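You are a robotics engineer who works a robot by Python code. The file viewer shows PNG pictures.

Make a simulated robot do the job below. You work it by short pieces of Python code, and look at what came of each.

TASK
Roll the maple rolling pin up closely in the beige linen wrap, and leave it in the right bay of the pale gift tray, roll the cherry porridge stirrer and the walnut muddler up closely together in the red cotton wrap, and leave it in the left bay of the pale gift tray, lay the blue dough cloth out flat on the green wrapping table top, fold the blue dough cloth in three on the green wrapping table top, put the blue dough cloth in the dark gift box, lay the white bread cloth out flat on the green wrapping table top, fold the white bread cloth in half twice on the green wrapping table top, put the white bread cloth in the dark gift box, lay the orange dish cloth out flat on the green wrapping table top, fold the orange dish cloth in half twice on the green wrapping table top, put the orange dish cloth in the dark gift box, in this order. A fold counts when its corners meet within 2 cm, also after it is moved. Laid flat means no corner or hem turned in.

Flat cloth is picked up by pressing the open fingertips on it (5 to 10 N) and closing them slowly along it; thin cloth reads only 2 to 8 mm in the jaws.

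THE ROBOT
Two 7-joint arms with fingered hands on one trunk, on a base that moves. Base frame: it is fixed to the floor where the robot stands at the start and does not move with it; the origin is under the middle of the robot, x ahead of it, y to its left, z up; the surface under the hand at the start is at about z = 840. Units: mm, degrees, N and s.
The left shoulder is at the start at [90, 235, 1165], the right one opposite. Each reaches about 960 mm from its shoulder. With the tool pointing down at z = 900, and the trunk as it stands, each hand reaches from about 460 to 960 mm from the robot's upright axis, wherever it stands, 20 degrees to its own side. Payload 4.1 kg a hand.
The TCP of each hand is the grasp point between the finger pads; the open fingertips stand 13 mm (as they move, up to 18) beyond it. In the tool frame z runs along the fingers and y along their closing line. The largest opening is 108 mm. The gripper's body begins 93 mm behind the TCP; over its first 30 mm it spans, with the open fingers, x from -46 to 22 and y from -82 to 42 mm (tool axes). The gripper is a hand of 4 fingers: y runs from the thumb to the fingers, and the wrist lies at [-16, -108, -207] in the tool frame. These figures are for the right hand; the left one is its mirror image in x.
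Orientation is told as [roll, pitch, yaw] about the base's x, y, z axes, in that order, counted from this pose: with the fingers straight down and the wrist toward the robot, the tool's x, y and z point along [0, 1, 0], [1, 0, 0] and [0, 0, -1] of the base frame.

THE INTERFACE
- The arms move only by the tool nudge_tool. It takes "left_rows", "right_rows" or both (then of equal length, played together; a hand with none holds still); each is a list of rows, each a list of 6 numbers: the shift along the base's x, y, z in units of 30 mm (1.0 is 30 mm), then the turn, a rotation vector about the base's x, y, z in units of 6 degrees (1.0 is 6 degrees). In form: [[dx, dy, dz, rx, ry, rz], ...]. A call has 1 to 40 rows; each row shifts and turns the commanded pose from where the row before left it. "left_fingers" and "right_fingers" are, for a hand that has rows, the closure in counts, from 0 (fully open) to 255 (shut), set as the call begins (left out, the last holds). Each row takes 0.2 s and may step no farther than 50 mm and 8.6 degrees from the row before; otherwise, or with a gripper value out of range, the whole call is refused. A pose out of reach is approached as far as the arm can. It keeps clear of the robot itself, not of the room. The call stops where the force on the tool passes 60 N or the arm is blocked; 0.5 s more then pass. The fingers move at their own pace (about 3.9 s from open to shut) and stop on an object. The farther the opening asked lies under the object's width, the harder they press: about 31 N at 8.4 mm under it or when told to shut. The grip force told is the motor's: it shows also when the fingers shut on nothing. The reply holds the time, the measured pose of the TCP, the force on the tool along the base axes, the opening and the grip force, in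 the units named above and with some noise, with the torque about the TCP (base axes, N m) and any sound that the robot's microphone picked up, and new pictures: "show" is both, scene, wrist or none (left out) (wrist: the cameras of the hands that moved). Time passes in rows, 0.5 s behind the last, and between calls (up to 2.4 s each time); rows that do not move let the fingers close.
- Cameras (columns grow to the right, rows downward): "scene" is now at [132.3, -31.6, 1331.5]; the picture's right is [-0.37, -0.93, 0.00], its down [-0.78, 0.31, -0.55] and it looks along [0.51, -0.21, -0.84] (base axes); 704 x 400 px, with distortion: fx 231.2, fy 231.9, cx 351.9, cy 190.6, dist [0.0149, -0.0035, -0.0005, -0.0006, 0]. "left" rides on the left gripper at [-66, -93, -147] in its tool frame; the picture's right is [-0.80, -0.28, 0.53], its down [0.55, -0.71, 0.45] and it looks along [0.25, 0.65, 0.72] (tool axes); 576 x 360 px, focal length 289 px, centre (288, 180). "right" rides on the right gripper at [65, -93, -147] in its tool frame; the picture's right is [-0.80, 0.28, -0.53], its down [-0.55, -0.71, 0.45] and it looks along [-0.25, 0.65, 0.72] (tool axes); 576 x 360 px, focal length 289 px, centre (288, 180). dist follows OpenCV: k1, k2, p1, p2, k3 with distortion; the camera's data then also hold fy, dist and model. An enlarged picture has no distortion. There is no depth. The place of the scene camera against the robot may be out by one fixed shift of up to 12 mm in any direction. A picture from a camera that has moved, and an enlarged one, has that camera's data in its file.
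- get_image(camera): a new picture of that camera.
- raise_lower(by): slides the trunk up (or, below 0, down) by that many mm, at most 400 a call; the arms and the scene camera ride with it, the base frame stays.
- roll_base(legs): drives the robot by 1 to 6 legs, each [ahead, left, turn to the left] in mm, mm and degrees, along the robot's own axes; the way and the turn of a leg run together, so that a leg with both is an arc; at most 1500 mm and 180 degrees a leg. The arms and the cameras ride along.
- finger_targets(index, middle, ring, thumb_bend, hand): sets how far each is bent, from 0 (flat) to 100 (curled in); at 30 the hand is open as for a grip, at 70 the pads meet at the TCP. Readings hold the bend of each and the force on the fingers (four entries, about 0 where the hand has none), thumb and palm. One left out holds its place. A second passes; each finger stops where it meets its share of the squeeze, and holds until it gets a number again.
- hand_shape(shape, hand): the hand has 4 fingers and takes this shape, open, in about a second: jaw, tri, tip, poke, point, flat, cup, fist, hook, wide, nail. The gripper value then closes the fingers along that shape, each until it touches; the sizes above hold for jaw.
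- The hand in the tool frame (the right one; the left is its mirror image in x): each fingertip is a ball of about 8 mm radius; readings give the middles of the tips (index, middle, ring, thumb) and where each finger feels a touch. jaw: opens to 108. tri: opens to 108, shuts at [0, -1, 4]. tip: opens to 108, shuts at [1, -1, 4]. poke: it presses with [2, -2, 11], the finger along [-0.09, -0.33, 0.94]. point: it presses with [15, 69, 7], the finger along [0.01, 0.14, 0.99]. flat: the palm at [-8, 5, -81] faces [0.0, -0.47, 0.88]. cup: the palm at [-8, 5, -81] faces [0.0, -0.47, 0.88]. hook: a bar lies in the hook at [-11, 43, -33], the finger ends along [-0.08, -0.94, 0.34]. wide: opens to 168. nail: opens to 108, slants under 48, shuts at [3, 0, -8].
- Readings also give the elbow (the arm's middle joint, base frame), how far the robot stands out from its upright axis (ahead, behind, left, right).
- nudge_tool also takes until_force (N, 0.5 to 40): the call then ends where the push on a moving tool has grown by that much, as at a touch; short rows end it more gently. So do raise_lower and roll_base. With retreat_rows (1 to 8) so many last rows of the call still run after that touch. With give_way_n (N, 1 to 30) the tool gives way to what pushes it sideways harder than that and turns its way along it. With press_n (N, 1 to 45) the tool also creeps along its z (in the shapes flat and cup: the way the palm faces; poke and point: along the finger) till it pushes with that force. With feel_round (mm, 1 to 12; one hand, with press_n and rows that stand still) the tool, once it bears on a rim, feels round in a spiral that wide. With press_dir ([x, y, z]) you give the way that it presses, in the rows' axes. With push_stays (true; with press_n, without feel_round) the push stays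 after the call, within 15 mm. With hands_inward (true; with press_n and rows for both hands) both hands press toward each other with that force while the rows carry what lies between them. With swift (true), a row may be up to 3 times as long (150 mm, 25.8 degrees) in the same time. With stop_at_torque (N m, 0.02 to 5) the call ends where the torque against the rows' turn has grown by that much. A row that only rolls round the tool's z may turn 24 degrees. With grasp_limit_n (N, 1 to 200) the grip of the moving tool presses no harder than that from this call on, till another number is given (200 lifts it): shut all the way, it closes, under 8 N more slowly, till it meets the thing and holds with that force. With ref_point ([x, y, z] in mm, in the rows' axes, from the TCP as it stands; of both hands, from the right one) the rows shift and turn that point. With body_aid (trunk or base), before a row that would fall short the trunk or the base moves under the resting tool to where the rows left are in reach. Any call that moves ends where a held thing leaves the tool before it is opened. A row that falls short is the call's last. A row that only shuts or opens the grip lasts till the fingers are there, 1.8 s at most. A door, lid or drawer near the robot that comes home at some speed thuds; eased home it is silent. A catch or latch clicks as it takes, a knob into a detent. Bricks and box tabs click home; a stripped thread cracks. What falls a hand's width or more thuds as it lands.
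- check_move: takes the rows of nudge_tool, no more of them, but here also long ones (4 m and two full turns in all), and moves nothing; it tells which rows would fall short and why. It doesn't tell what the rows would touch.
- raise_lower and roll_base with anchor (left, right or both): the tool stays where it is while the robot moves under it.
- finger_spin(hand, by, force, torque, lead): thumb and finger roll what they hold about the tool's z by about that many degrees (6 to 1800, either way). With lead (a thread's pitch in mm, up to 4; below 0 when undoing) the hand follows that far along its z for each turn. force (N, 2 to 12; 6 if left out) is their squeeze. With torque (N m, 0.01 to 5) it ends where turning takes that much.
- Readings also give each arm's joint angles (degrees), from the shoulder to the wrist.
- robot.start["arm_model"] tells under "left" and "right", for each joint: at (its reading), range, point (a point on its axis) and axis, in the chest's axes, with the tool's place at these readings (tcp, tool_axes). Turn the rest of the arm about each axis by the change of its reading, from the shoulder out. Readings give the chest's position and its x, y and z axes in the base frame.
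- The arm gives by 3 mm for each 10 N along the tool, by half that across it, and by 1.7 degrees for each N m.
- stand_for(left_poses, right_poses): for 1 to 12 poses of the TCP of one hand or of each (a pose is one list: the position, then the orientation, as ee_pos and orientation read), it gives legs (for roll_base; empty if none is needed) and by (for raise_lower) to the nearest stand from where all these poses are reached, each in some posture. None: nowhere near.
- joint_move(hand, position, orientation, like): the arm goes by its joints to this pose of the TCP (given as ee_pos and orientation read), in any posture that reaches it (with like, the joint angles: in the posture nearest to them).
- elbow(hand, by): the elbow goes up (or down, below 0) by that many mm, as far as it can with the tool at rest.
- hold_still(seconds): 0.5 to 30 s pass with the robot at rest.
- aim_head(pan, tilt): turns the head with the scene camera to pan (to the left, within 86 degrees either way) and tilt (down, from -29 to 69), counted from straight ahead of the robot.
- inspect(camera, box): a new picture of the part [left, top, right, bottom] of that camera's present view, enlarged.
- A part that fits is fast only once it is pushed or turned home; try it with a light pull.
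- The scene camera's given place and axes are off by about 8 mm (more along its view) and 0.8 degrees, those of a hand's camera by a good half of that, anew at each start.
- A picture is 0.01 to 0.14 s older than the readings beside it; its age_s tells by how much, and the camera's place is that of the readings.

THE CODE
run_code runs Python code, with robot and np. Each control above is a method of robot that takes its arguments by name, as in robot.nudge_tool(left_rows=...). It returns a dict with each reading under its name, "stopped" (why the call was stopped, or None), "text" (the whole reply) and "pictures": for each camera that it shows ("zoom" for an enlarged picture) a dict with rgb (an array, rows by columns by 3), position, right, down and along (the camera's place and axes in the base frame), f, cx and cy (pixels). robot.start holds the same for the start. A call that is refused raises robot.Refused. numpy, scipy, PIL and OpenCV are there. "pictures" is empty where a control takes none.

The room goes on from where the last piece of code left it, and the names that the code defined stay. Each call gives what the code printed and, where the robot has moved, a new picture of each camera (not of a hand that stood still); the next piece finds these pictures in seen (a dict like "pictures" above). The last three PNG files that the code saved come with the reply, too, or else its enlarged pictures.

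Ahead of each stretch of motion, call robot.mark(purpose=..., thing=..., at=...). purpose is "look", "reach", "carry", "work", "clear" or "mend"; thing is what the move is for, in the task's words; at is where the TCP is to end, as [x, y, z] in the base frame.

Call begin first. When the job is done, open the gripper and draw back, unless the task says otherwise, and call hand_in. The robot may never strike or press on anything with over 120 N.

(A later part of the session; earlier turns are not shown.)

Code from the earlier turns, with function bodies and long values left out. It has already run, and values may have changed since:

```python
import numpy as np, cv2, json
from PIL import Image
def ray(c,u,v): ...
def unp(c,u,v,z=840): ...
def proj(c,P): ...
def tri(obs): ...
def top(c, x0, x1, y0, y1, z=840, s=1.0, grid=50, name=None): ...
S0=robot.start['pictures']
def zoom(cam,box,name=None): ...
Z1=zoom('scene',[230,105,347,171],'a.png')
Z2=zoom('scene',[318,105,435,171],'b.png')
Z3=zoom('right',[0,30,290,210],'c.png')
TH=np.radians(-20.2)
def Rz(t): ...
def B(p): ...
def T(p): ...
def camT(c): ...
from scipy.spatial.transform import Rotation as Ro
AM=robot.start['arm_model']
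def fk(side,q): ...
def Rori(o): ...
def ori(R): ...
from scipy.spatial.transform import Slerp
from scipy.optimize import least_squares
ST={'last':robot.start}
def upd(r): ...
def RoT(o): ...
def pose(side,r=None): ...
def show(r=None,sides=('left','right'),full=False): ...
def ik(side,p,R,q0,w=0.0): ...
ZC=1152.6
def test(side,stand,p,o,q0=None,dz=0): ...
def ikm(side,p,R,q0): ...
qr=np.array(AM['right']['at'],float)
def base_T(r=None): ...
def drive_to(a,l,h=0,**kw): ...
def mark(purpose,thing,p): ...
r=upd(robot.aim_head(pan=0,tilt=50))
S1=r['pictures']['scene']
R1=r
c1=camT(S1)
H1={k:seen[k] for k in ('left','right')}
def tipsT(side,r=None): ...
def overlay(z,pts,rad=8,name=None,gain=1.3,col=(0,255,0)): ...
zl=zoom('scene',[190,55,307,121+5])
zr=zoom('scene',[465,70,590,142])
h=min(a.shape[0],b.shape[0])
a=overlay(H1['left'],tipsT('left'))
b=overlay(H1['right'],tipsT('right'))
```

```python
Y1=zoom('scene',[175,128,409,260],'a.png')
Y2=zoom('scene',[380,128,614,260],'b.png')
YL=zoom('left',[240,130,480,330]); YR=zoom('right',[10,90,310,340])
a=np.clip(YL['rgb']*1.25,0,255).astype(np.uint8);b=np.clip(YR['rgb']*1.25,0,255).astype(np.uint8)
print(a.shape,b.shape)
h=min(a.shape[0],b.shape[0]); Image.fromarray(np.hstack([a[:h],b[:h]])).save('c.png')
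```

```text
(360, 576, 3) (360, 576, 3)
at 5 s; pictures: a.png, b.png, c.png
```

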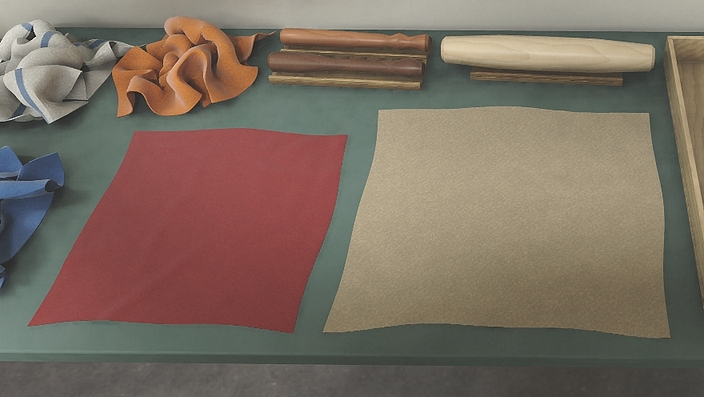

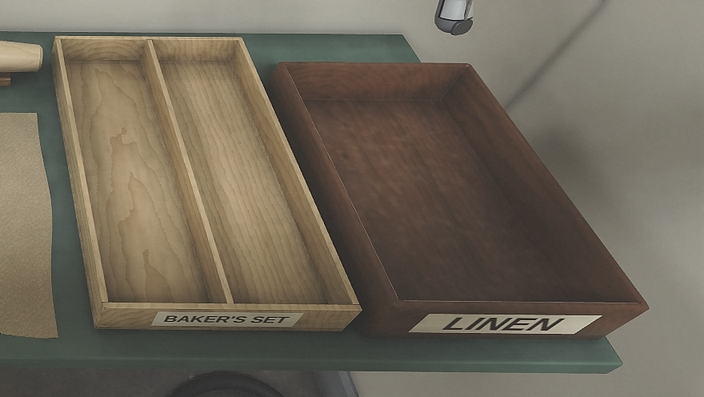

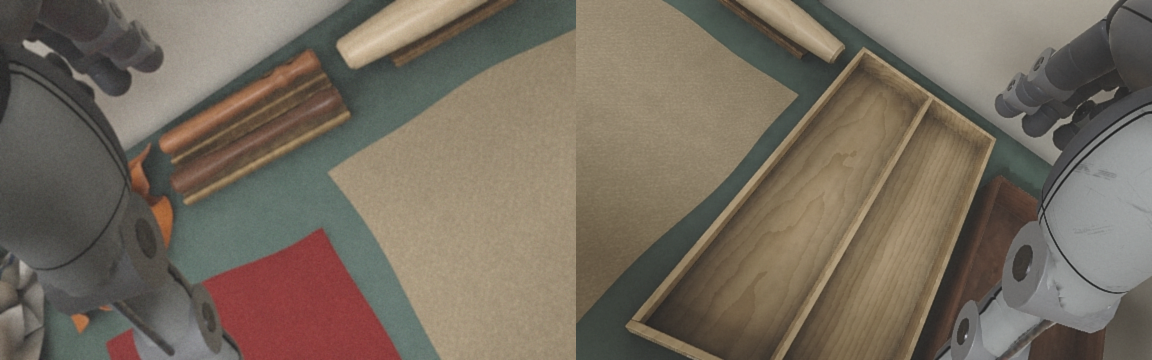

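```python
CAL={'scene':np.zeros(6),'left':np.zeros(6),'right':np.zeros(6)}
def fix(c,cam,cal=None):
    x=(cal or CAL)[cam]; d=dict(c)
    A=np.array([c['right'],c['down'],c['along']],float).T
    U,_,Vt=np.linalg.svd(A);A=U@Vt
    d['position']=np.array(c['position'],float)+A@x[:3]
    A2=A@Ro.from_rotvec(np.radians(x[3:])).as_matrix()
    d['right'],d['down'],d['along']=A2.T
    return camT(d)
s0=S0['scene']
FE={ # name: list of (cam,pic,u,v,sigma)
'bBL':[('scene',Z1,437,336,1.5),('right',Z3,31,303,1.5),('left',YL,328,172,1.5),('scene',Y1,378,110,1)],
'bBR':[('scene',Z2,617,322,1.5),('right',YR,222,95,1),('scene',Y1,649,113,1),('scene',Y2,37,113,1)],
'rBR':[('left',YL,323,228,1.5),('scene',Y1,348,135,1),('scene',s0,290.3,173.3,.7)],
'rBL':[('left',S0['left'],393,299,1),('left',YL,107,333,1.5),('scene',Y1,134,131,1),('scene',s0,193,174,.7)],
'rFL':[('scene',Y1,27,326,1),('scene',s0,148.5,274.5,.7)],
'rFR':[('scene',Y1,294,333,1),('scene',s0,273,272.7,.7)],
'bFL':[('scene',Y1,323,333,1),('scene',s0,286.5,272,.7)],
'bFR':[('scene',Y1,670,338,1),('scene',s0,443.3,268.3,.7)],
'tBL':[('scene',Y2,55,37,1),('right',YR,288,47,1),('scene',Z2,654,111,1.5)],
'tBR':[('scene',Y2,242,38,1),('right',YR,419,138,1)],
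'tFL':[('scene',Y2,92,308,1.5),('right',YR,50,325,1.5)],
'restR':[('scene',Z1,543,275,2),('right',Z3,152,331,2),('left',YL,351,117,2),('scene',Y1,421,89,1.5)],
}
tl=tipsT('left',R1);tr=tipsT('right',R1)
KN=[('scene',zl,473,178,tl[0],2.5),('scene',zl,428,178,tl[1],2.5),('scene',zl,387,168,tl[2],2.5),('scene',zl,351,338,tl[3],2.5),
    ('scene',zr,157,147,tr[0],2.5),('scene',zr,208,146,tr[1],2.5),('scene',zr,264,134,tr[2],2.5),('scene',zr,364,350,tr[3],2.5),
    ('left',H1['left'],277,160,tl[0],2.5),('left',H1['left'],261,173,tl[1],2.5),('right',H1['right'],300,162,tr[0],2.5),('right',H1['right'],319,176,tr[1],2.5)]
ZT_OBS=[(840,10)]
def calibrate():
    names=list(FE)
    P0=[tri([(fix(p,c),u,v) for c,p,u,v,s in FE[n]])[0] for n in names]
    def unpack(x): return {'scene':x[0:6],'left':x[6:12],'right':x[12:18]},x[18],x[19:].reshape(-1,3)
    def f(x):
        cal,zt,P=unpack(x); res=[]
        for n,Pp in zip(names,P):
            for c,p,u,v,s in FE[n]: res+=list((proj(fix(p,c,cal),Pp)-[u,v])/s)
            if n[0] in 'br' and len(n)==3: res.append((Pp[2]-zt-1)/0.7)
        for c,p,u,v,Pp,smm in KN:
            cc=fix(p,c,cal); d=(Pp-cc['position'])@cc['along']
            res+=list((proj(cc,Pp)-[u,v])*d/cc['f']/smm)
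        res+=list(cal['scene']/[8,8,10,.6,.6,.6])+list(cal['left']/[3,3,4,.4,.4,.4])+list(cal['right']/[3,3,4,.4,.4,.4])
        res+=[(zt-z)/s for z,s in ZT_OBS]
        return np.array(res)
    x0=np.r_[CAL['scene'],CAL['left'],CAL['right'],840,np.ravel(P0)]
    s=least_squares(f,x0,loss='soft_l1'); cal,zt,P=unpack(s.x)
    for k in cal: CAL[k]=cal[k].copy(); print(k,cal[k].round(2))
    print('zt',zt.round(1),'rms',np.sqrt(np.mean(s.fun**2)).round(2),'max',np.abs(s.fun).max().round(1))
    return dict(zip(names,P)),zt
PT,zt=calibrate()
for n in PT: print(n,PT[n].round(1))
z1,z2,z3,y1,y2,yl,yr=fix(Z1,'scene'),fix(Z2,'scene'),fix(Z3,'right'),fix(Y1,'scene'),fix(Y2,'scene'),fix(YL,'left'),fix(YR,'right')
print('pin L',tri([(z2,66,163),(z3,252,311),(y1,442,51),(yl,344,55)]))
print('pin R',tri([(z2,624,171),(y1,654,58),(yr,261,55)]))
print('stirrer R',tri([(z1,552,143),(z3,260,272),(y1,430,44)]))
print('stirrer L',tri([(z1,162,137),(z3,93,57),(y1,281,37),(yl,163,143)]))
print('muddler R',tri([(z1,545,217),(z3,184,309),(y1,423,65)]))
print('muddler L',tri([(z1,133,209),(y1,269,61),(yl,174,183)]))
```

```text
scene [ 0.92 -8.58  8.24 -0.71  0.11 -0.26]
left [-0.82  2.81 -2.94 -0.64 -0.25  0.01]
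right [-1.4   3.54  3.12 -0.38  0.35  0.14]
zt 837.9 rms 0.67 max 3.8
bBL [560.1 136.1 838.7]
bBR [ 560.6 -188.4  839. ]
rBR [517.6 164.5 839. ]
rBL [520.5 413.  839. ]
rFL [268.6 420.4 838.8]
rFR [265.3 169.6 838.9]
bFL [265.9 142.5 838.9]
bFR [ 265.9 -180.9  838.9]
tBL [ 661.1 -216.   873.7]
tBR [ 652.6 -442.8  882.1]
tFL [ 279.9 -211.2  868.9]
restR [597.7  90.3 836.8]
pin L (array([643.75322133,  64.82113991, 861.61132115]), [array([0.1, 1.8]), array([ 1. , -1.8]), array([-0. , -0.7]), array([1.2, 0.7])])
pin R (array([ 625.67236928, -196.20178376,  869.31594739]), [array([0.4, 0.7]), array([-0.2, -0.3]), array([0.1, 0.1])])
stirrer R (array([666.05391183,  85.81024046, 854.33643327]), [array([2.2, 0.8]), array([1.3, 2.5]), array([-2.2, -0.9])])
stirrer L (array([677.96478874, 277.469521  , 852.47391371]), [array([ 0.9, -1.7]), array([1.1, 1.9]), array([-0.5, -0.6]), array([-0.2,  1.3])])
muddler R (array([612.74694862,  85.78710213, 861.57722938]), [array([ 2.7, -4.3]), array([-0.7, -0.8]), array([-0.6,  1.7])])
muddler L (array([624.55840334, 278.52856241, 856.81322426]), [array([ 2.2, -1. ]), array([-0.7,  0.2]), array([-0.1,  0.2])])
at 5 s; pictures: none, as the robot has not moved
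```

```python
zt=838
# pin outline in the first zoom: top/bottom at columns
for u,v0,v1 in [(75,130,197),(220,121,211),(350,122,213),(480,126,214),(615,137,206)]:
    d0,d1=ray(z2,u,v0),ray(z2,u,v1); P=unp(z2,u,(v0+v1)/2,863)
    dist=np.linalg.norm(P-z2['position']); print(P.round(1),'dia',(np.arccos(d0@d1)*dist).round(1))
def hgt(c,b,t):
    Pb=unp(c,*b,zt); d=ray(c,*t); o=c['position']; k=((Pb-o)[:2]@d[:2])/(d[:2]@d[:2]); return Pb.round(),(o+k*d).round()
print('tray',hgt(y2,(95,328),(92,308)),hgt(y2,(344,331),(361,310)))
print('box',hgt(y2,(385,334),(398,308)),hgt(y2,(604,336),(650,310)))
for n,uv in dict(tBL=(55,37),tBR=(242,38),divB=(148,39),divF=(230,303),inFL=(103,303),inFR=(352,305)).items(): print(n,unp(y2,*uv,874).round())
for n,uv in dict(BL=(281,63),BR=(471,64),FL=(398,308),FR=(650,310)).items(): print('box',n,unp(y2,*uv,888).round())
a=top(fix(H1['right'],'right'),560,730,-260,120,z=863,s=2,grid=20)
b=top(fix(H1['left'],'left'),560,730,-260,120,z=863,s=2,grid=20)
c=top(fix(S0['right'],'right'),560,730,-260,120,z=863,s=2,grid=20)
d=top(y1,560,730,-260,120,z=863,s=2,grid=20)
Image.fromarray(np.vstack([np.hstack([a,b]),np.hstack([c,d])])).save('a.png')
```

```text
[643.1  60.5 863. ] dia 30.8
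[640.   -8.1 863. ] dia 41.3
[637.7 -69.6 863. ] dia 41.8
[ 634.8 -130.9  863. ] dia 40.4
[ 632.5 -194.7  863. ] dia 31.7
tray (array([ 277., -217.,  838.]), array([ 281., -209.,  868.])) (array([ 278., -451.,  838.]), array([ 280., -450.,  875.]))
box (array([ 276., -489.,  838.]), array([ 282., -484.,  875.])) (array([ 277., -693.,  838.]), array([ 276., -694.,  889.]))
tBL [ 660. -216.  874.]
tBR [ 662. -449.  874.]
divB [ 658. -331.  874.]
divF [ 286. -334.  874.]
inFL [ 284. -218.  874.]
inFR [ 285. -444.  874.]
box BL [ 600. -472.  888.]
box BR [ 602. -695.  888.]
box FL [ 275. -474.  888.]
box FR [ 277. -695.  888.]
at 5 s; pictures: a.png
```

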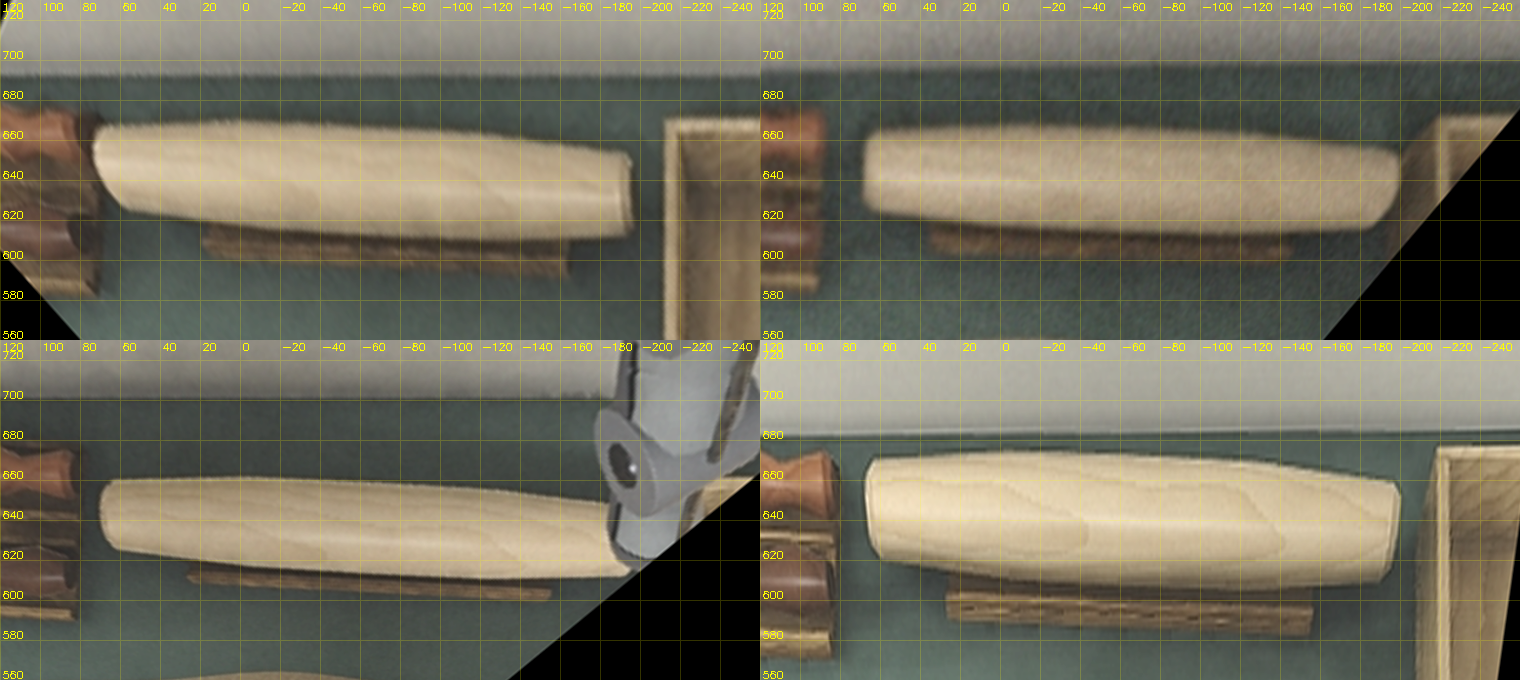

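```python
from scipy.interpolate import PchipInterpolator
def asR(o): return o if isinstance(o,np.ndarray) and o.shape==(3,3) else Rori(o)
def plan(side,wps,v=40,w=7,start=None):
    p0,Rr=start or pose(side)
    P=[np.array(p0,float)];Rs=[Rr]
    for p,o in wps: P.append(np.array(p,float)); Rs.append(Rs[-1] if o is None else asR(o))
    s=[0]
    for i in range(1,len(P)):
        ang=np.degrees(Ro.from_matrix(Rs[i]@Rs[i-1].T).magnitude())
        vi=v[i-1] if np.ndim(v) else v
        s.append(s[-1]+max(np.linalg.norm(P[i]-P[i-1])/vi,ang/w,1e-3))
    return np.array(s),np.array(P),Rs
def sample(pl,n,s=None,ease=True):
    s=pl[0] if s is None else s; P,Rs=pl[1],pl[2]
    t=np.linspace(0,1,n+1)
    if ease and n>=4:
        wv=np.ones(n); wv[0]=.55; wv[-1]=.5
        if n>=8: wv[0]=.4;wv[1]=.8;wv[-2]=.75;wv[-1]=.35
        t=np.r_[0,np.cumsum(wv)]/wv.sum()
    t=np.clip(t*s[-1],0,s[-1])
    pp=PchipInterpolator(s,P)(t); RR=Slerp(s,Ro.from_matrix(Rs))(t)
    return pp,RR
def to_rows(pp,RR):
    return [list(map(float,np.r_[B(pp[i+1]-pp[i])/30,B((RR[i+1]*RR[i].inv()).as_rotvec(degrees=True))/6])) for i in range(len(pp)-1)]
def mkrows(left=None,right=None,v=38,w=6.5,n=None,ease=True,start={}):
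    pls={s:plan(s,x,v,w,start.get(s)) for s,x in (('left',left),('right',right)) if x}
    ss=None
    if len(pls)==2 and len(left)==len(right):
        ss=np.r_[0,np.cumsum(np.maximum(np.diff(pls['left'][0]),np.diff(pls['right'][0])))]
    tot=ss[-1] if ss is not None else max(p[0][-1] for p in pls.values())
    N=n or max(1,int(np.ceil(tot+((1.7 if tot>6 else 0.9) if ease and tot>3 else 0))))
    while True:
        rows={s:to_rows(*sample(p,N,ss,ease)) for s,p in pls.items()}
        A=np.array([r for s in rows for r in rows[s]])
        if np.linalg.norm(A[:,:3],axis=1).max()*30<49 and np.linalg.norm(A[:,3:],axis=1).max()*6<8.4: return rows
        N+=1
def cnt(wd): return int(np.clip(round(255*(1-wd/108)),0,255))
def go(left=None,right=None,lw=None,rw=None,v=38,w=6.5,n=None,ease=True,hold=0,check=False,quiet=False,start={},**kw):
    rows=mkrows(left,right,v,w,n,ease,start)
    for s in rows: rows[s]=rows[s]+[[0.]*6]*hold
    N=len(next(iter(rows.values())))
    if check:
        r=robot.check_move(**{s+'_rows':rows[s][:40] for s in rows}); print('check',N,r['text']); return r
    for i in range(0,N,40):
        args={s+'_rows':rows[s][i:i+40] for s in rows}
        for s,wd in (('left',lw),('right',rw)):
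            if wd is not None:
                args[s+'_fingers']=cnt(wd)
                if s not in rows: args[s+'_rows']=[[0.]*6]*min(40,N-i)
        r=upd(robot.nudge_tool(**args,**kw))
        if r['stopped']: break
    if not quiet: show(r,sides=[s for s in ('left','right') if s+'_rows' in args])
    return r
def rel(left=None,right=None,n=1,lw=None,rw=None,quiet=False,**kw):
    args={}
    for s,d,wd in (('left',left,lw),('right',right,rw)):
        if d is not None:
            d=np.r_[d,np.zeros(6-len(d))]
            args[s+'_rows']=[list(map(float,np.r_[B(d[:3])/30,B(d[3:])/6]/n))]*n
            if wd is not None: args[s+'_fingers']=cnt(wd)
    r=upd(robot.nudge_tool(**args,**kw))
    if not quiet: show(r,sides=[s for s in ('left','right') if s+'_rows' in args])
    return r
go(right=[((540,-110,1030),(0,0,-2)),((632,-60,935),(0,-2,-2.4))],check=True)
mark('reach','maple rolling pin',(637,-60,868))
r=go(right=[((540,-110,1030),(0,0,-2)),((632,-60,935),(0,-2,-2.4))],rw=68)
show(r,['right'],full=True)
```

```text
check 15 every row is in reach
right fingertips at the last pose, as now bent (base frame): [[631.0, -289.0, 934.0], [625.0, -307.0, 935.0], [618.0, -323.0, 939.0], [512.0, -257.0, 932.0]]
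right pos [630.9 -60.7 935.7] ori [-0.4 -2.  -2.4] F [ 0.2 -0.5 -0.7] w 67.9 gf 0.0 ff [0.0, 0.1, 0.0, 0.1, 0.0, 0.1]
  | right joints allow a turn about the tool's z of: [40.0, -20.0]
right pos [630.9 -60.7 935.7] ori [-0.4 -2.  -2.4] F [ 0.2 -0.5 -0.7] w 67.9 gf 0.0 ff [0.0, 0.1, 0.0, 0.1, 0.0, 0.1]
   q [71.7, 19.4, -49.7, 50.5, -144.2, 66.4, -134.0] elbow [ 269. -304. 1157.] tips [[672.6, -54.4, 933.7], [672.5, -72.4, 933.0], [672.6, -88.9, 937.9], [588.9, -63.0, 931.4]]
  | right joints allow a turn about the tool's z of: [40.0, -20.0]
at 9 s; pictures: scene, right
```

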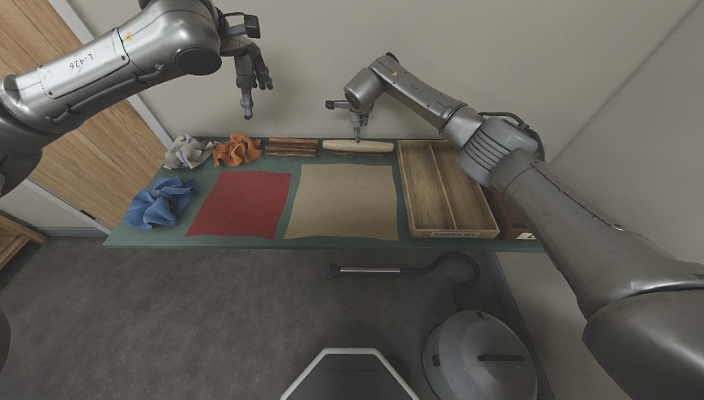

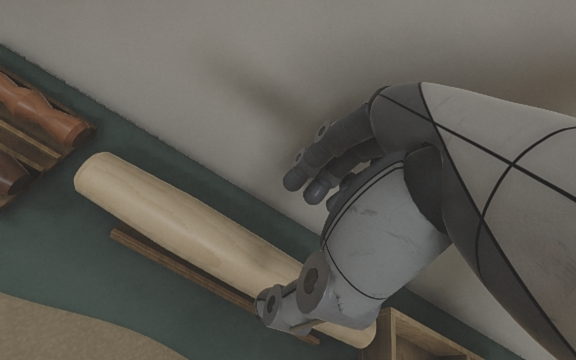

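```python
H2=seen['right']; h2=fix(H2,'right')
print(tri([(z2,66,163),(z3,252,311),(y1,442,51),(yl,344,55),(h2,88,167)]))
a=top(h2,540,730,-260,120,z=862,s=2,grid=20)
zz=zoom('scene',[300,85,417,165]); b=overlay(zz,[])
cc=fix(zz,'scene')
for P in tipsT('right'):
    uv=proj(cc,P); cv2.circle(b,tuple(int(x) for x in uv),int(8*cc['f']/((P-cc['position'])@cc['along'])),(0,255,0),1)
Image.fromarray(a).save('a.png');Image.fromarray(b).save('b.png')
def ov(z,cam,pts,rad=8,name=None,gain=1.3,col=(0,255,0),im=None):
    if im is None: im=np.ascontiguousarray(np.clip(z['rgb']*gain,0,255).astype(np.uint8))
    c=fix(z,cam)
    for P in pts:
        uv=proj(c,P)
        if np.isnan(uv).any(): continue
        d=(np.array(P)-c['position'])@c['along']
        cv2.circle(im,tuple(int(round(x)) for x in uv),max(1,int(round(rad*c['f']/d))),col,1)
    if name: Image.fromarray(im).save(name)
    return im
```

```text
(array([643.86317483,  65.20449983, 861.87399201]), [array([-0.8,  1.2]), array([ 0.8, -2.5]), array([-0.3, -1. ]), array([0.7, 0.7]), array([1.5, 2.4])])
at 9 s; pictures: a.png, b.png
```

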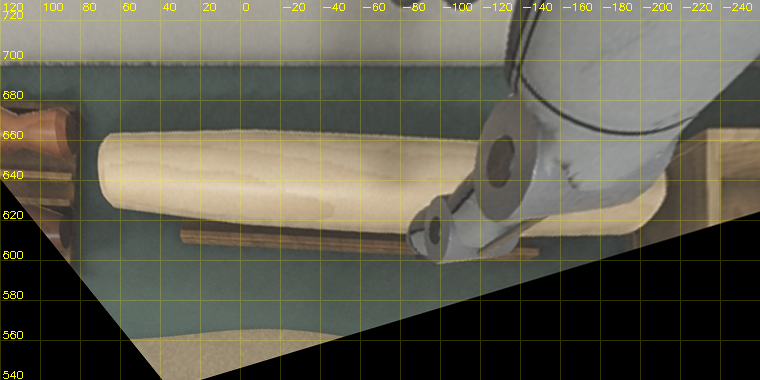

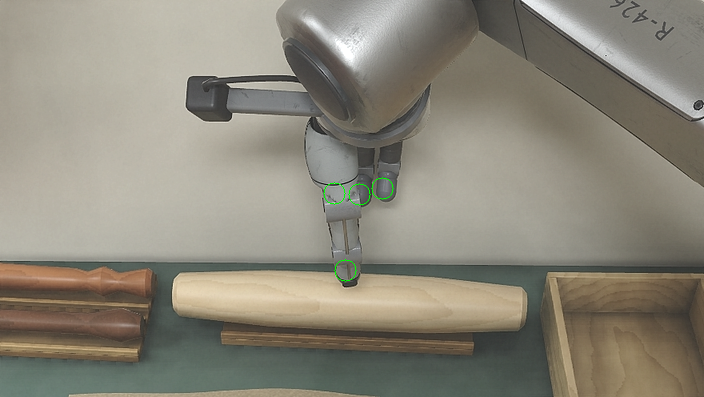

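```python
r=go(right=[((637,-60,895),(0,0,-2.4)),((637.5,-60,863),(0,0,-2.4))],v=22)
r=rel(right=(0,0,0),n=1,rw=0,grasp_limit_n=16)
show(r,['right'],full=True)
```

```text
right pos [637.8 -59.  863.1] ori [ 0.2 -0.1 -2.4] F [ 0.1 -0.3  0.2] w 67.9 gf 0.1 ff [0.1, 0.1, 0.0, 0.0, 0.1, 0.0]
  | right joints allow a turn about the tool's z of: [30.0, -20.0]
right pos [637.8 -58.8 863.1] ori [ 0.2  0.  -2.4] F [ 0.6 -1.   0.2] w 34.3 gf 15.7 ff [8.0, 4.3, 2.6, 0.1, 14.3, 0.1]
  | right joints allow a turn about the tool's z of: [30.0, -20.0]
right pos [637.8 -58.8 863.1] ori [ 0.2  0.  -2.4] F [ 0.6 -1.   0.2] w 34.3 gf 15.7 ff [8.0, 4.3, 2.6, 0.1, 14.3, 0.1]
   q [70.9, 14.5, -54.0, 37.0, -140.6, 55.9, -136.7] elbow [ 265. -273. 1141.] tips [[661.0, -50.5, 859.0], [659.6, -70.1, 859.2], [661.2, -86.6, 863.4], [610.2, -60.1, 859.9]]
  | right joints allow a turn about the tool's z of: [30.0, -20.0]
at 14 s; pictures: scene, right
```

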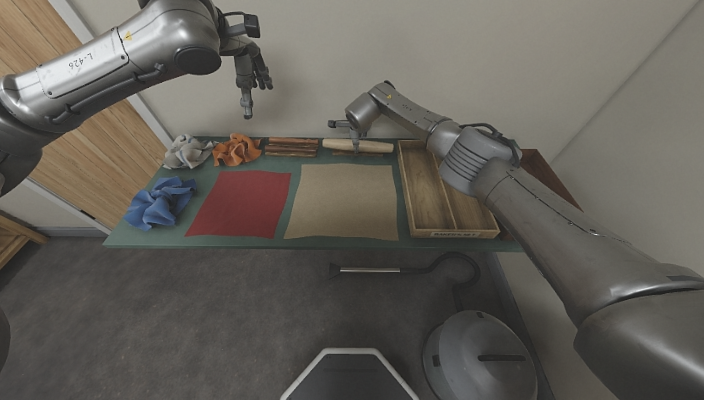

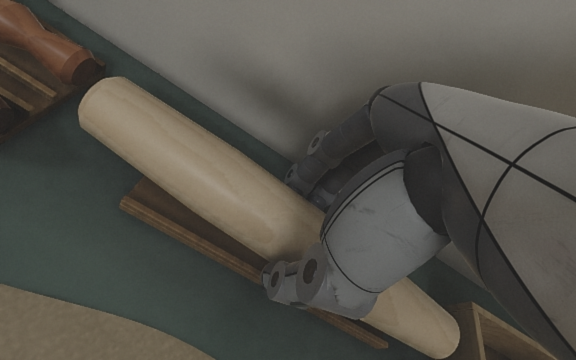

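```python
zz=zoom('scene',[300,100,417,166]); ov(zz,'scene',tipsT('right'),name='a.png')
H3=seen['right']; h3=fix(H3,'right'); s3=fix(zz,'scene')
a=top(h3,560,730,-260,120,z=862,s=2,grid=20); b=top(s3,560,730,-260,120,z=862,s=2,grid=20)
Image.fromarray(np.vstack([a,b])).save('b.png')
```

```text
at 14 s; pictures: a.png, b.png
```

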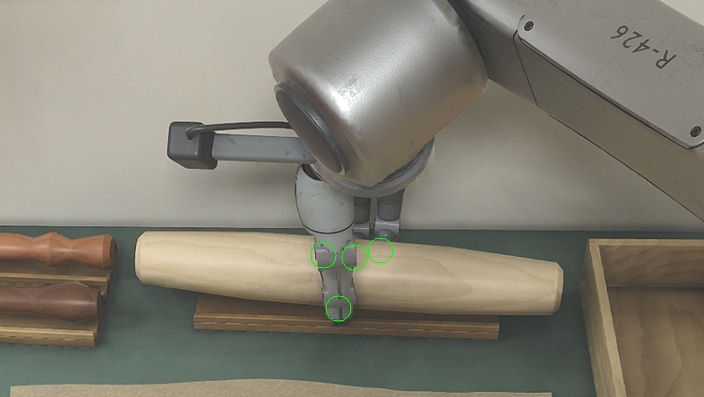

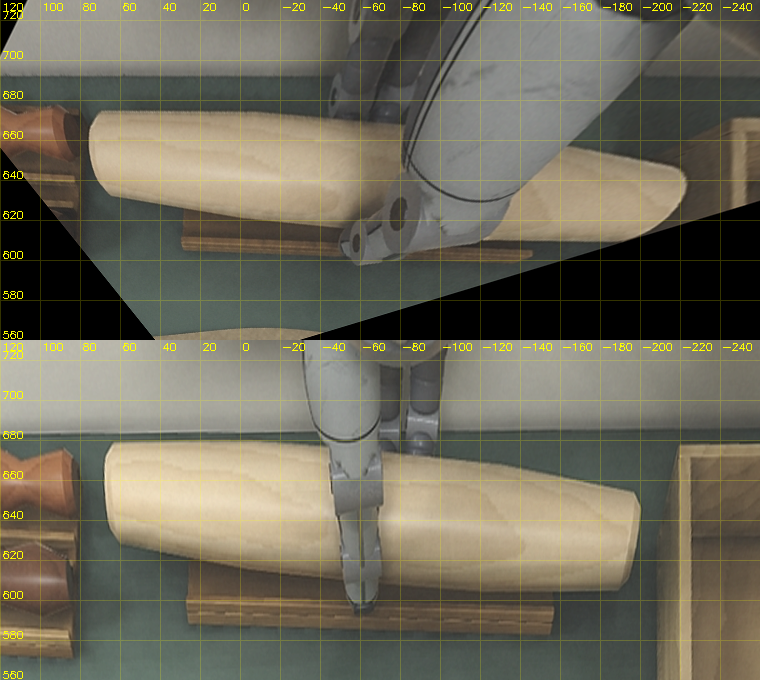

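```python
mark('carry','maple rolling pin',(389,-16,866))
r=go(right=[((634,-59,895),(0,0,-2.4)),((590,-52,925),(0,0,-1)),((440,-22,920),(0,0,1)),((389,-16,890),(0,0,1.5))],v=[16,25,34,22])
show(r,['right'],full=True)
zz=zoom('scene',[260,130,436,250]); ov(zz,'scene',tipsT('right'),name='a.png')
```

```text
right pos [388.6 -16.3 891. ] ori [-0.1  0.1  1.2] F [-1.7 -0.1 -1. ] w 33.0 gf 16.0 ff [7.8, 3.9, 2.8, 0.0, 14.2, 0.0]
  | right joints allow a turn about the tool's z of: [320.0, -60.0]
right pos [388.6 -16.3 891. ] ori [-0.1  0.1  1.2] F [-1.7 -0.1 -1. ] w 33.0 gf 16.0 ff [7.8, 3.9, 2.8, 0.0, 14.2, 0.0]
   q [62.8, 27.1, -63.5, 100.7, -147.9, 89.2, -102.6] elbow [ 244. -368. 1111.] tips [[411.2, -6.6, 886.8], [411.0, -26.2, 887.1], [413.7, -42.6, 891.4], [361.2, -19.4, 887.9]]
  | right joints allow a turn about the tool's z of: [320.0, -60.0]
at 18 s; pictures: scene, right, a.png
```

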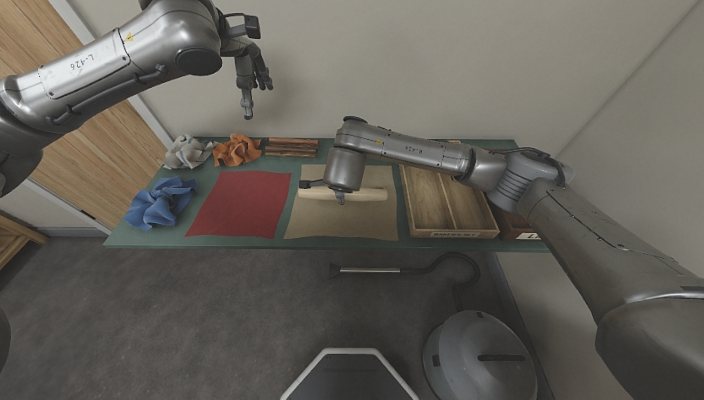

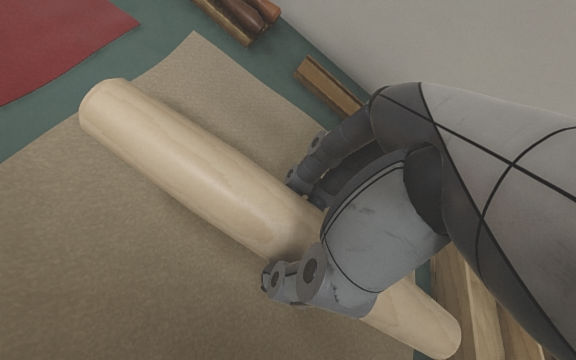

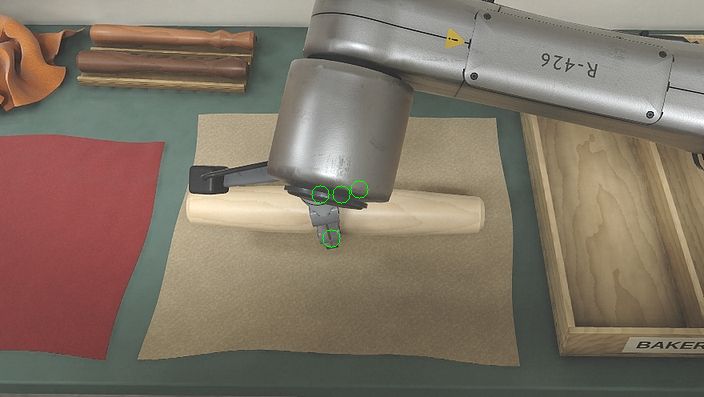

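```python
h=fix(seen['right'],'right'); s=fix(zz,'scene')
print(tri([(s,188,209),(h,94,98)]))
print(tri([(s,481,214),(h,449,341)]))
```

```text
(array([390.50762795, 111.15525748, 891.0690282 ]), [array([-0.9, -2. ]), array([-0.5,  3.8])])
(array([ 379.24334051, -149.85684677,  902.15369715]), [array([ 0. , -0.3]), array([-0.2,  0.3])])
at 18 s; pictures: none, as the robot has not moved
```

```python
L=robot.get_image(camera='left')['pictures']['left']
Image.fromarray(L['rgb']).save('a.png')
a=top(s,320,460,-200,160,z=899,s=2,grid=20); b=top(h,320,460,-200,160,z=899,s=2,grid=20); c=top(fix(L,'left'),320,460,-200,160,z=899,s=2,grid=20)
Image.fromarray(np.vstack([a,b,c])).save('b.png')
```

```text
at 18 s; pictures: a.png, b.png
```

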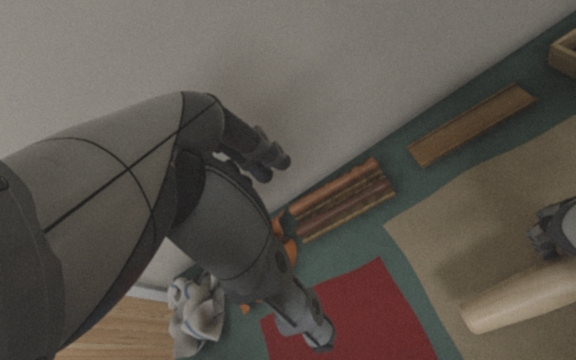

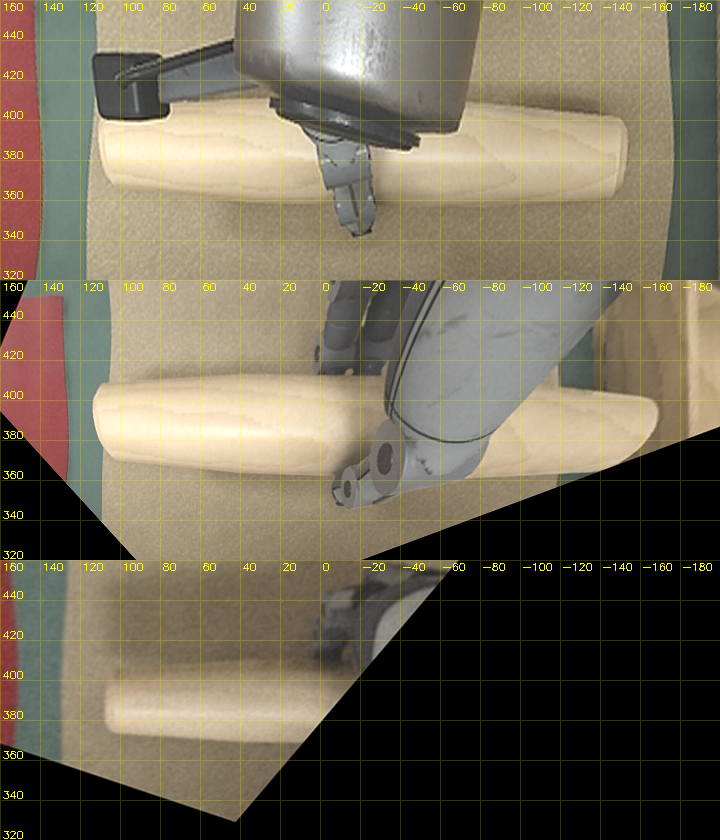

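```python
r=go(right=[((390.5,-16.5,862),(0,0,2))],v=12,quiet=True)
r=rel(right=(0,0,-10),n=5,until_force=5)
show(r,['right'],full=True)
```

```text
STOPPED: stopped in row 5 (right hand): the force on the tool changed by as much as was asked; the commanded pose now lies on the row's line, as far along as the tool got
right pos [390.7 -16.2 853.1] ori [ 0.3 -0.1  2. ] F [-1.8 -1.8 -1.8] w 32.0 gf 16.1 ff [7.9, 4.3, 2.1, 0.0, 14.0, 0.1]
  | right joints allow a turn about the tool's z of: [320.0, -50.0]
  | stopped in row 5 (right hand): the force on the tool changed by as much as was asked; the commanded pose now lies on the row's line, as far along as the tool got
STOPPED: stopped in row 5 (right hand): the force on the tool changed by as much as was asked; the commanded pose now lies on the row's line, as far along as the tool got
right pos [390.7 -16.2 853.1] ori [ 0.3 -0.1  2. ] F [-1.8 -1.8 -1.8] w 32.0 gf 16.1 ff [7.9, 4.3, 2.1, 0.0, 14.0, 0.1]
   q [59.8, 26.3, -65.2, 98.2, -151.2, 84.9, -103.1] elbow [ 235. -370. 1090.] tips [[411.6, -6.1, 848.8], [413.2, -26.3, 848.8], [414.9, -42.9, 853.5], [365.8, -18.7, 850.1]]
  | right joints allow a turn about the tool's z of: [320.0, -50.0]
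  | stopped in row 5 (right hand): the force on the tool changed by as much as was asked; the commanded pose now lies on the row's line, as far along as the tool got
at 21 s; pictures: scene, right
```

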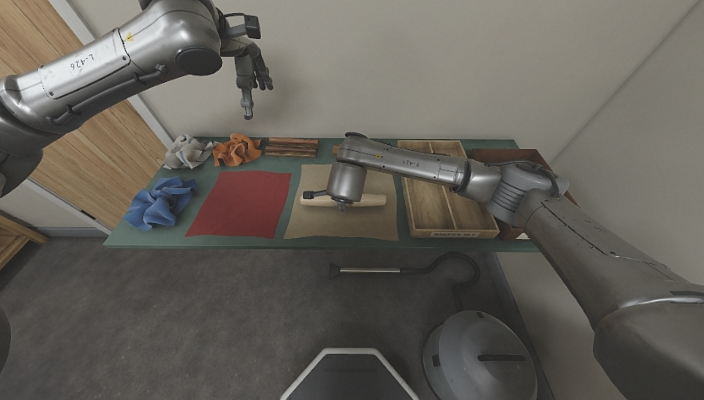

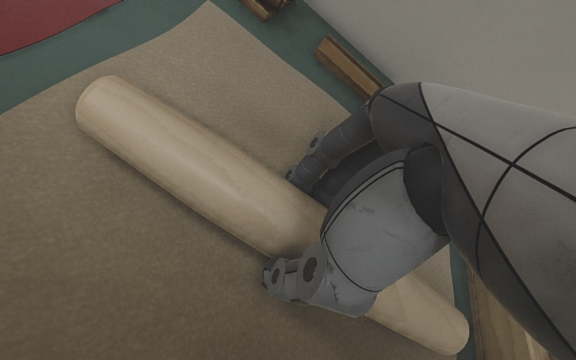

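```python
print([unp(s,*uv,839).round() for uv in [(190,353),(200,352),(450,360),(460,361)]])
mark('clear','maple rolling pin',(390,-17,905))
r=rel(right=(0,0,2),n=5,rw=62,quiet=True)
r=go(right=[((390,-18,905),(0,0,2))],v=25,quiet=True)
mark('reach','beige linen wrap',(297,-127,852))
wl=[((330,100,960),(0,0,-3)),((299,83,872),(0,-1,0))]
wr=[((320,-105,905),(0,0,3)),((297,-127,872),(0,-1,0))]
go(left=wl,right=wr,check=True)
r=go(left=wl,right=wr,lw=32,rw=32)
show(r,full=True)
zz=zoom('scene',[260,150,436,260]); ov(zz,'scene',np.r_[tipsT('right'),tipsT('left')],name='a.png')
```

```text
[array([273.,  99., 839.]), array([274.,  91., 839.]), array([ 270., -123.,  839.]), array([ 270., -131.,  839.])]
check 11 every row is in reach
left fingertips at the last pose, as now bent (base frame): [[362.0, -55.0, 870.0], [369.0, -38.0, 870.0], [376.0, -21.0, 874.0], [253.0, 2.0, 870.0]]
right fingertips at the last pose, as now bent (base frame): [[274.0, -226.0, 869.0], [269.0, -244.0, 869.0], [262.0, -261.0, 873.0], [196.0, -212.0, 868.0]]
left pos [298.4  81.8 873.7] ori [-0.1 -0.9 -0.3] F [-1.3 -1.4  0.9] w 34.1 gf 0.0 ff [0.1, 0.1, 0.0, 0.1, 0.0, 0.0]
right pos [ 297.2 -126.3  872.3] ori [ 0.2 -1.   0.4] F [-1.1 -0.4  0.1] w 31.2 gf 0.0 ff [0.0, 0.0, 0.0, 0.1, 0.1, 0.0]
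  | left joints allow a turn about the tool's z of: [320.0, -30.0]
  | right joints allow a turn about the tool's z of: [330.0, -60.0]
left pos [298.4  81.8 873.7] ori [-0.1 -0.9 -0.3] F [-1.3 -1.4  0.9] w 34.1 gf 0.0 ff [0.1, 0.1, 0.0, 0.1, 0.0, 0.0]
   q [36.3, 46.5, -70.1, 135.0, 10.5, -92.5, 85.3] elbow [  98.  424. 1033.] tips [[322.4, 72.9, 870.5], [322.7, 92.4, 870.9], [323.4, 108.2, 873.6], [274.7, 84.2, 870.7]]
right pos [ 297.2 -126.3  872.3] ori [ 0.2 -1.   0.4] F [-1.1 -0.4  0.1] w 31.2 gf 0.0 ff [0.0, 0.0, 0.0, 0.1, 0.1, 0.0]
   q [53.3, 42.6, -65.4, 125.0, -152.1, 93.0, -95.3] elbow [ 193. -479. 1098.] tips [[321.1, -117.5, 868.1], [321.7, -136.3, 868.8], [322.1, -153.4, 871.7], [272.3, -128.7, 868.4]]
  | left joints allow a turn about the tool's z of: [320.0, -30.0]
  | right joints allow a turn about the tool's z of: [330.0, -60.0]
at 27 s; pictures: scene, right, left, a.png
```

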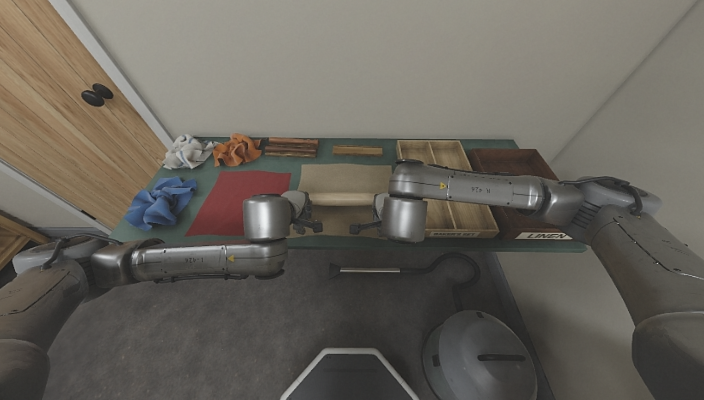

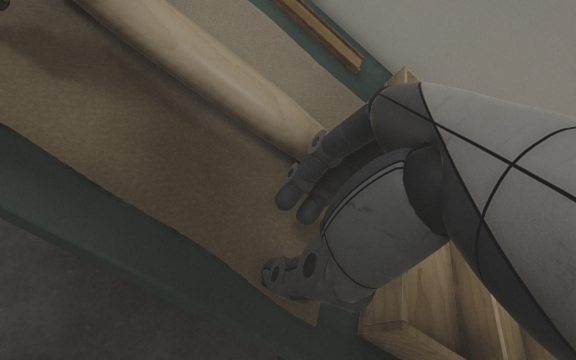

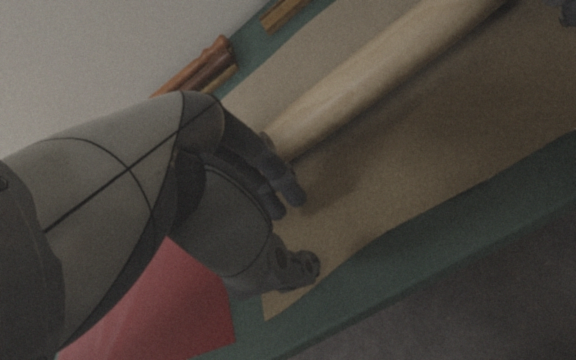

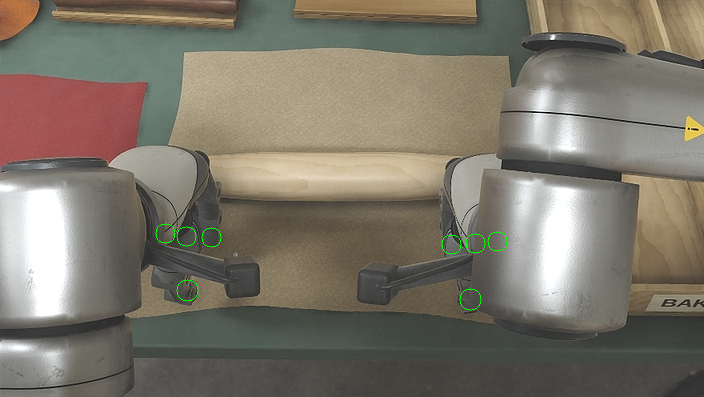

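```python
hl=fix(seen['left'],'left');hr=fix(seen['right'],'right')
print('L edge',[unp(hl,*uv,839).round() for uv in [(265,321),(330,275),(385,232)]],'R edge',[unp(hr,*uv,839).round() for uv in [(316,326),(255,288),(200,243)]])
r=go(left=[((301,83,854),(0,-1,0))],right=[((298,-127,854),(0,-1,0))],v=10,quiet=True)
r=rel(left=(0,0,0),right=(0,0,0),n=4,press_n=7,quiet=True)
show(r,full=True)
```

```text
L edge [array([268., 138., 839.]), array([274.,  80., 839.]), array([281.,  34., 839.])] R edge [array([ 268., -182.,  839.]), array([ 271., -131.,  839.]), array([279., -86., 839.])]
left pos [300.2  83.2 853.8] ori [-0.2 -0.7  0.2] F [-1.4  0.9  8.2] w 31.7 gf 0.2 ff [0.0, 0.0, 0.1, 0.1, 4.7, 0.1]
   q [35.3, 46.3, -71.3, 132.3, 9.0, -89.9, 85.8] elbow [  92.  423. 1027.] tips [[324.3, 74.6, 850.5], [324.4, 94.1, 850.9], [325.0, 109.9, 853.6], [276.5, 85.4, 850.9]]
right pos [ 297.7 -127.2  853.4] ori [ 0.2 -0.7 -0.1] F [-0.7 -2.   7. ] w 32.0 gf 0.0 ff [0.1, 0.0, 0.1, 0.0, 4.1, 0.1]
   q [52.0, 42.2, -66.8, 123.1, -153.9, 91.3, -95.1] elbow [ 188. -477. 1089.] tips [[321.7, -118.5, 849.1], [322.2, -137.3, 849.8], [322.4, -154.5, 852.7], [274.3, -129.0, 849.6]]
  | left joints allow a turn about the tool's z of: [90.0, -30.0]
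  | right joints allow a turn about the tool's z of: [330.0, -70.0]
at 29 s; pictures: scene, right, left
```

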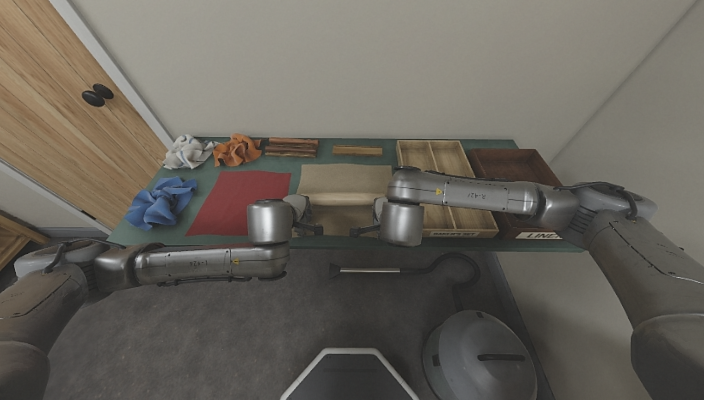

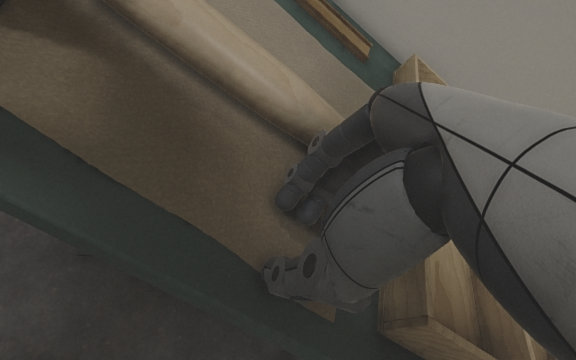

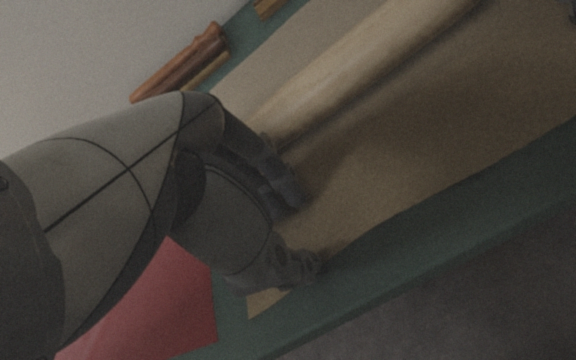

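```python
r=rel(left=(0,0,0,0,4,0),right=(0,0,0,0,4,0),n=4,press_n=8,quiet=True)
show(r,full=True)
print([ (k,r[k]) for k in r if 'touch' in k or 'feel' in k])
```

```text
left pos [301.5  82.8 854.4] ori [0.1 2.5 0.4] F [-1.2  1.4  9.9] w 31.2 gf 0.0 ff [0.1, 0.0, 0.1, 0.0, 0.0, 0.1]
   q [36.5, 46.0, -69.9, 131.9, 14.1, -90.8, 85.0] elbow [  99.  420. 1031.] tips [[324.8, 74.9, 849.7], [325.4, 93.8, 850.2], [326.0, 109.6, 853.0], [277.6, 84.9, 852.8]]
right pos [ 299.3 -126.9  853.8] ori [ 0.1  2.5 -0.2] F [-0.6 -1.5  6.6] w 33.0 gf 0.0 ff [0.1, 0.0, 0.1, 0.1, 0.1, 0.0]
   q [52.7, 42.2, -65.8, 120.9, -149.6, 90.2, -96.6] elbow [ 191. -478. 1093.] tips [[321.7, -118.3, 848.2], [323.5, -137.1, 848.8], [323.9, -154.2, 851.8], [273.9, -128.8, 851.7]]
  | left joints allow a turn about the tool's z of: [280.0, -30.0]
  | right joints allow a turn about the tool's z of: [330.0, -60.0]
[]
at 30 s; pictures: scene, right, left
```

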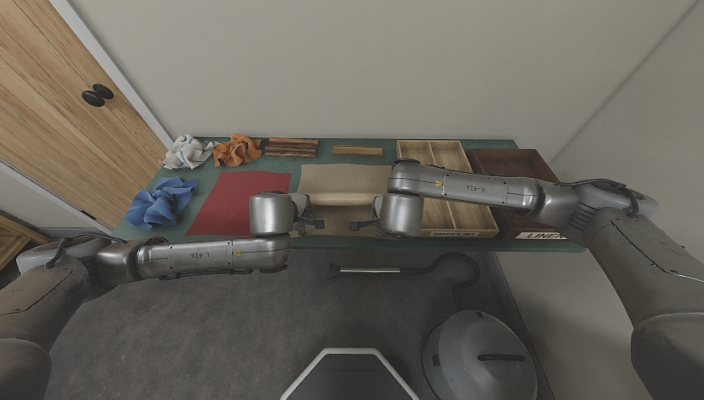

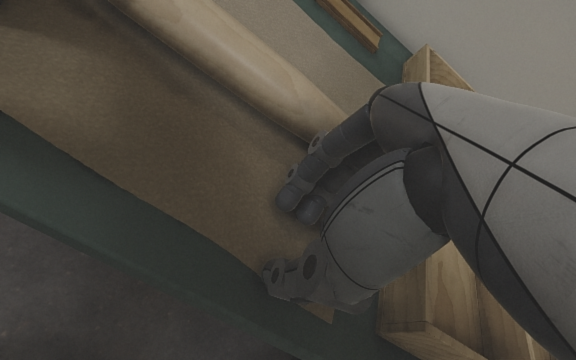

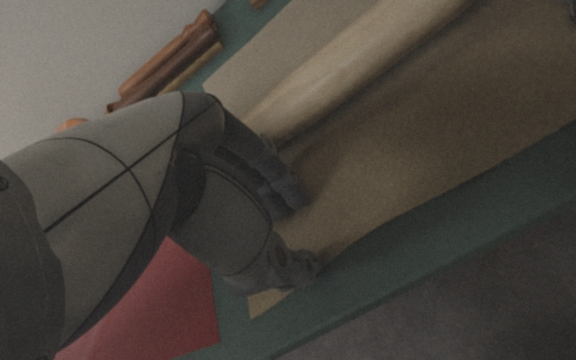

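```python
print(r['text'])
a=zoom('right',[220,150,380,330]);b=zoom('left',[220,150,380,330])
Image.fromarray(np.hstack([ov(a,'right',tipsT('right'),gain=2.2),ov(b,'left',tipsT('left'),gain=2.2)])).save('a.png')
```

```text
clock: 30.0
left_ee_pos: [311.5, -26.4, 854.4]
left_orientation: [0.1, 2.5, -19.8]
left_ft_force: [-0.6, 1.7, 9.9]
left_torque: [-0.56, -0.33, -0.05]
left_grip_width: 31.2
left_grip_force: 0.0
left_shape: jaw
left_bend: [59.0, 58.0, 58.0, 58.0]
left_finger forces: [0.1, 0.0, 0.1, 0.0, 0.0, 0.1]
left_fingertips: [[-8.1, 23.5, 3.7], [10.8, 24.2, 3.2], [26.6, 24.8, 0.4], [2.3, -23.8, 2.6]]
left_joint angles: [36.5, 46.0, -69.9, 131.9, 14.1, -90.8, 85.0]
left_elbow: [238.0, 360.0, 1031.0]
right_ee_pos: [237.1, -222.5, 853.8]
right_orientation: [0.1, 2.5, -20.4]
right_ft_force: [-1.1, -1.2, 6.6]
right_torque: [-0.04, -0.49, 0.11]
right_grip_width: 33.0
right_grip_force: 0.0
right_shape: jaw
right_bend: [59.0, 58.0, 58.0, 58.0]
right_finger forces: [0.1, 0.0, 0.1, 0.1, 0.1, 0.0]
right_fingertips: [[8.7, 22.5, 4.6], [-10.1, 24.4, 3.9], [-27.2, 24.7, 0.9], [-1.9, -25.3, 3.2]]
right_joint angles: [52.7, 42.2, -65.8, 120.9, -149.6, 90.2, -96.6]
right_elbow: [14.0, -514.0, 1093.0]
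left joints allow a turn about the tool's z of: [280.0, -30.0]
right joints allow a turn about the tool's z of: [330.0, -60.0]
trunk travel left (down, up): [-750.0, 190.0]
robot x, y, heading: [-199.5, 16.7, -19.8]
stands out: [560.0, 290.0, 540.0, 500.0]
chest position: [-198.3, 15.8, 1242.7]
chest axes: [[0.9425, -0.3342, -0.0024], [0.3342, 0.9425, -0.0001], [0.0023, -0.0007, 1.0]]
head pan, tilt: [0.0, 50.1]
at 30 s; pictures: a.png
```

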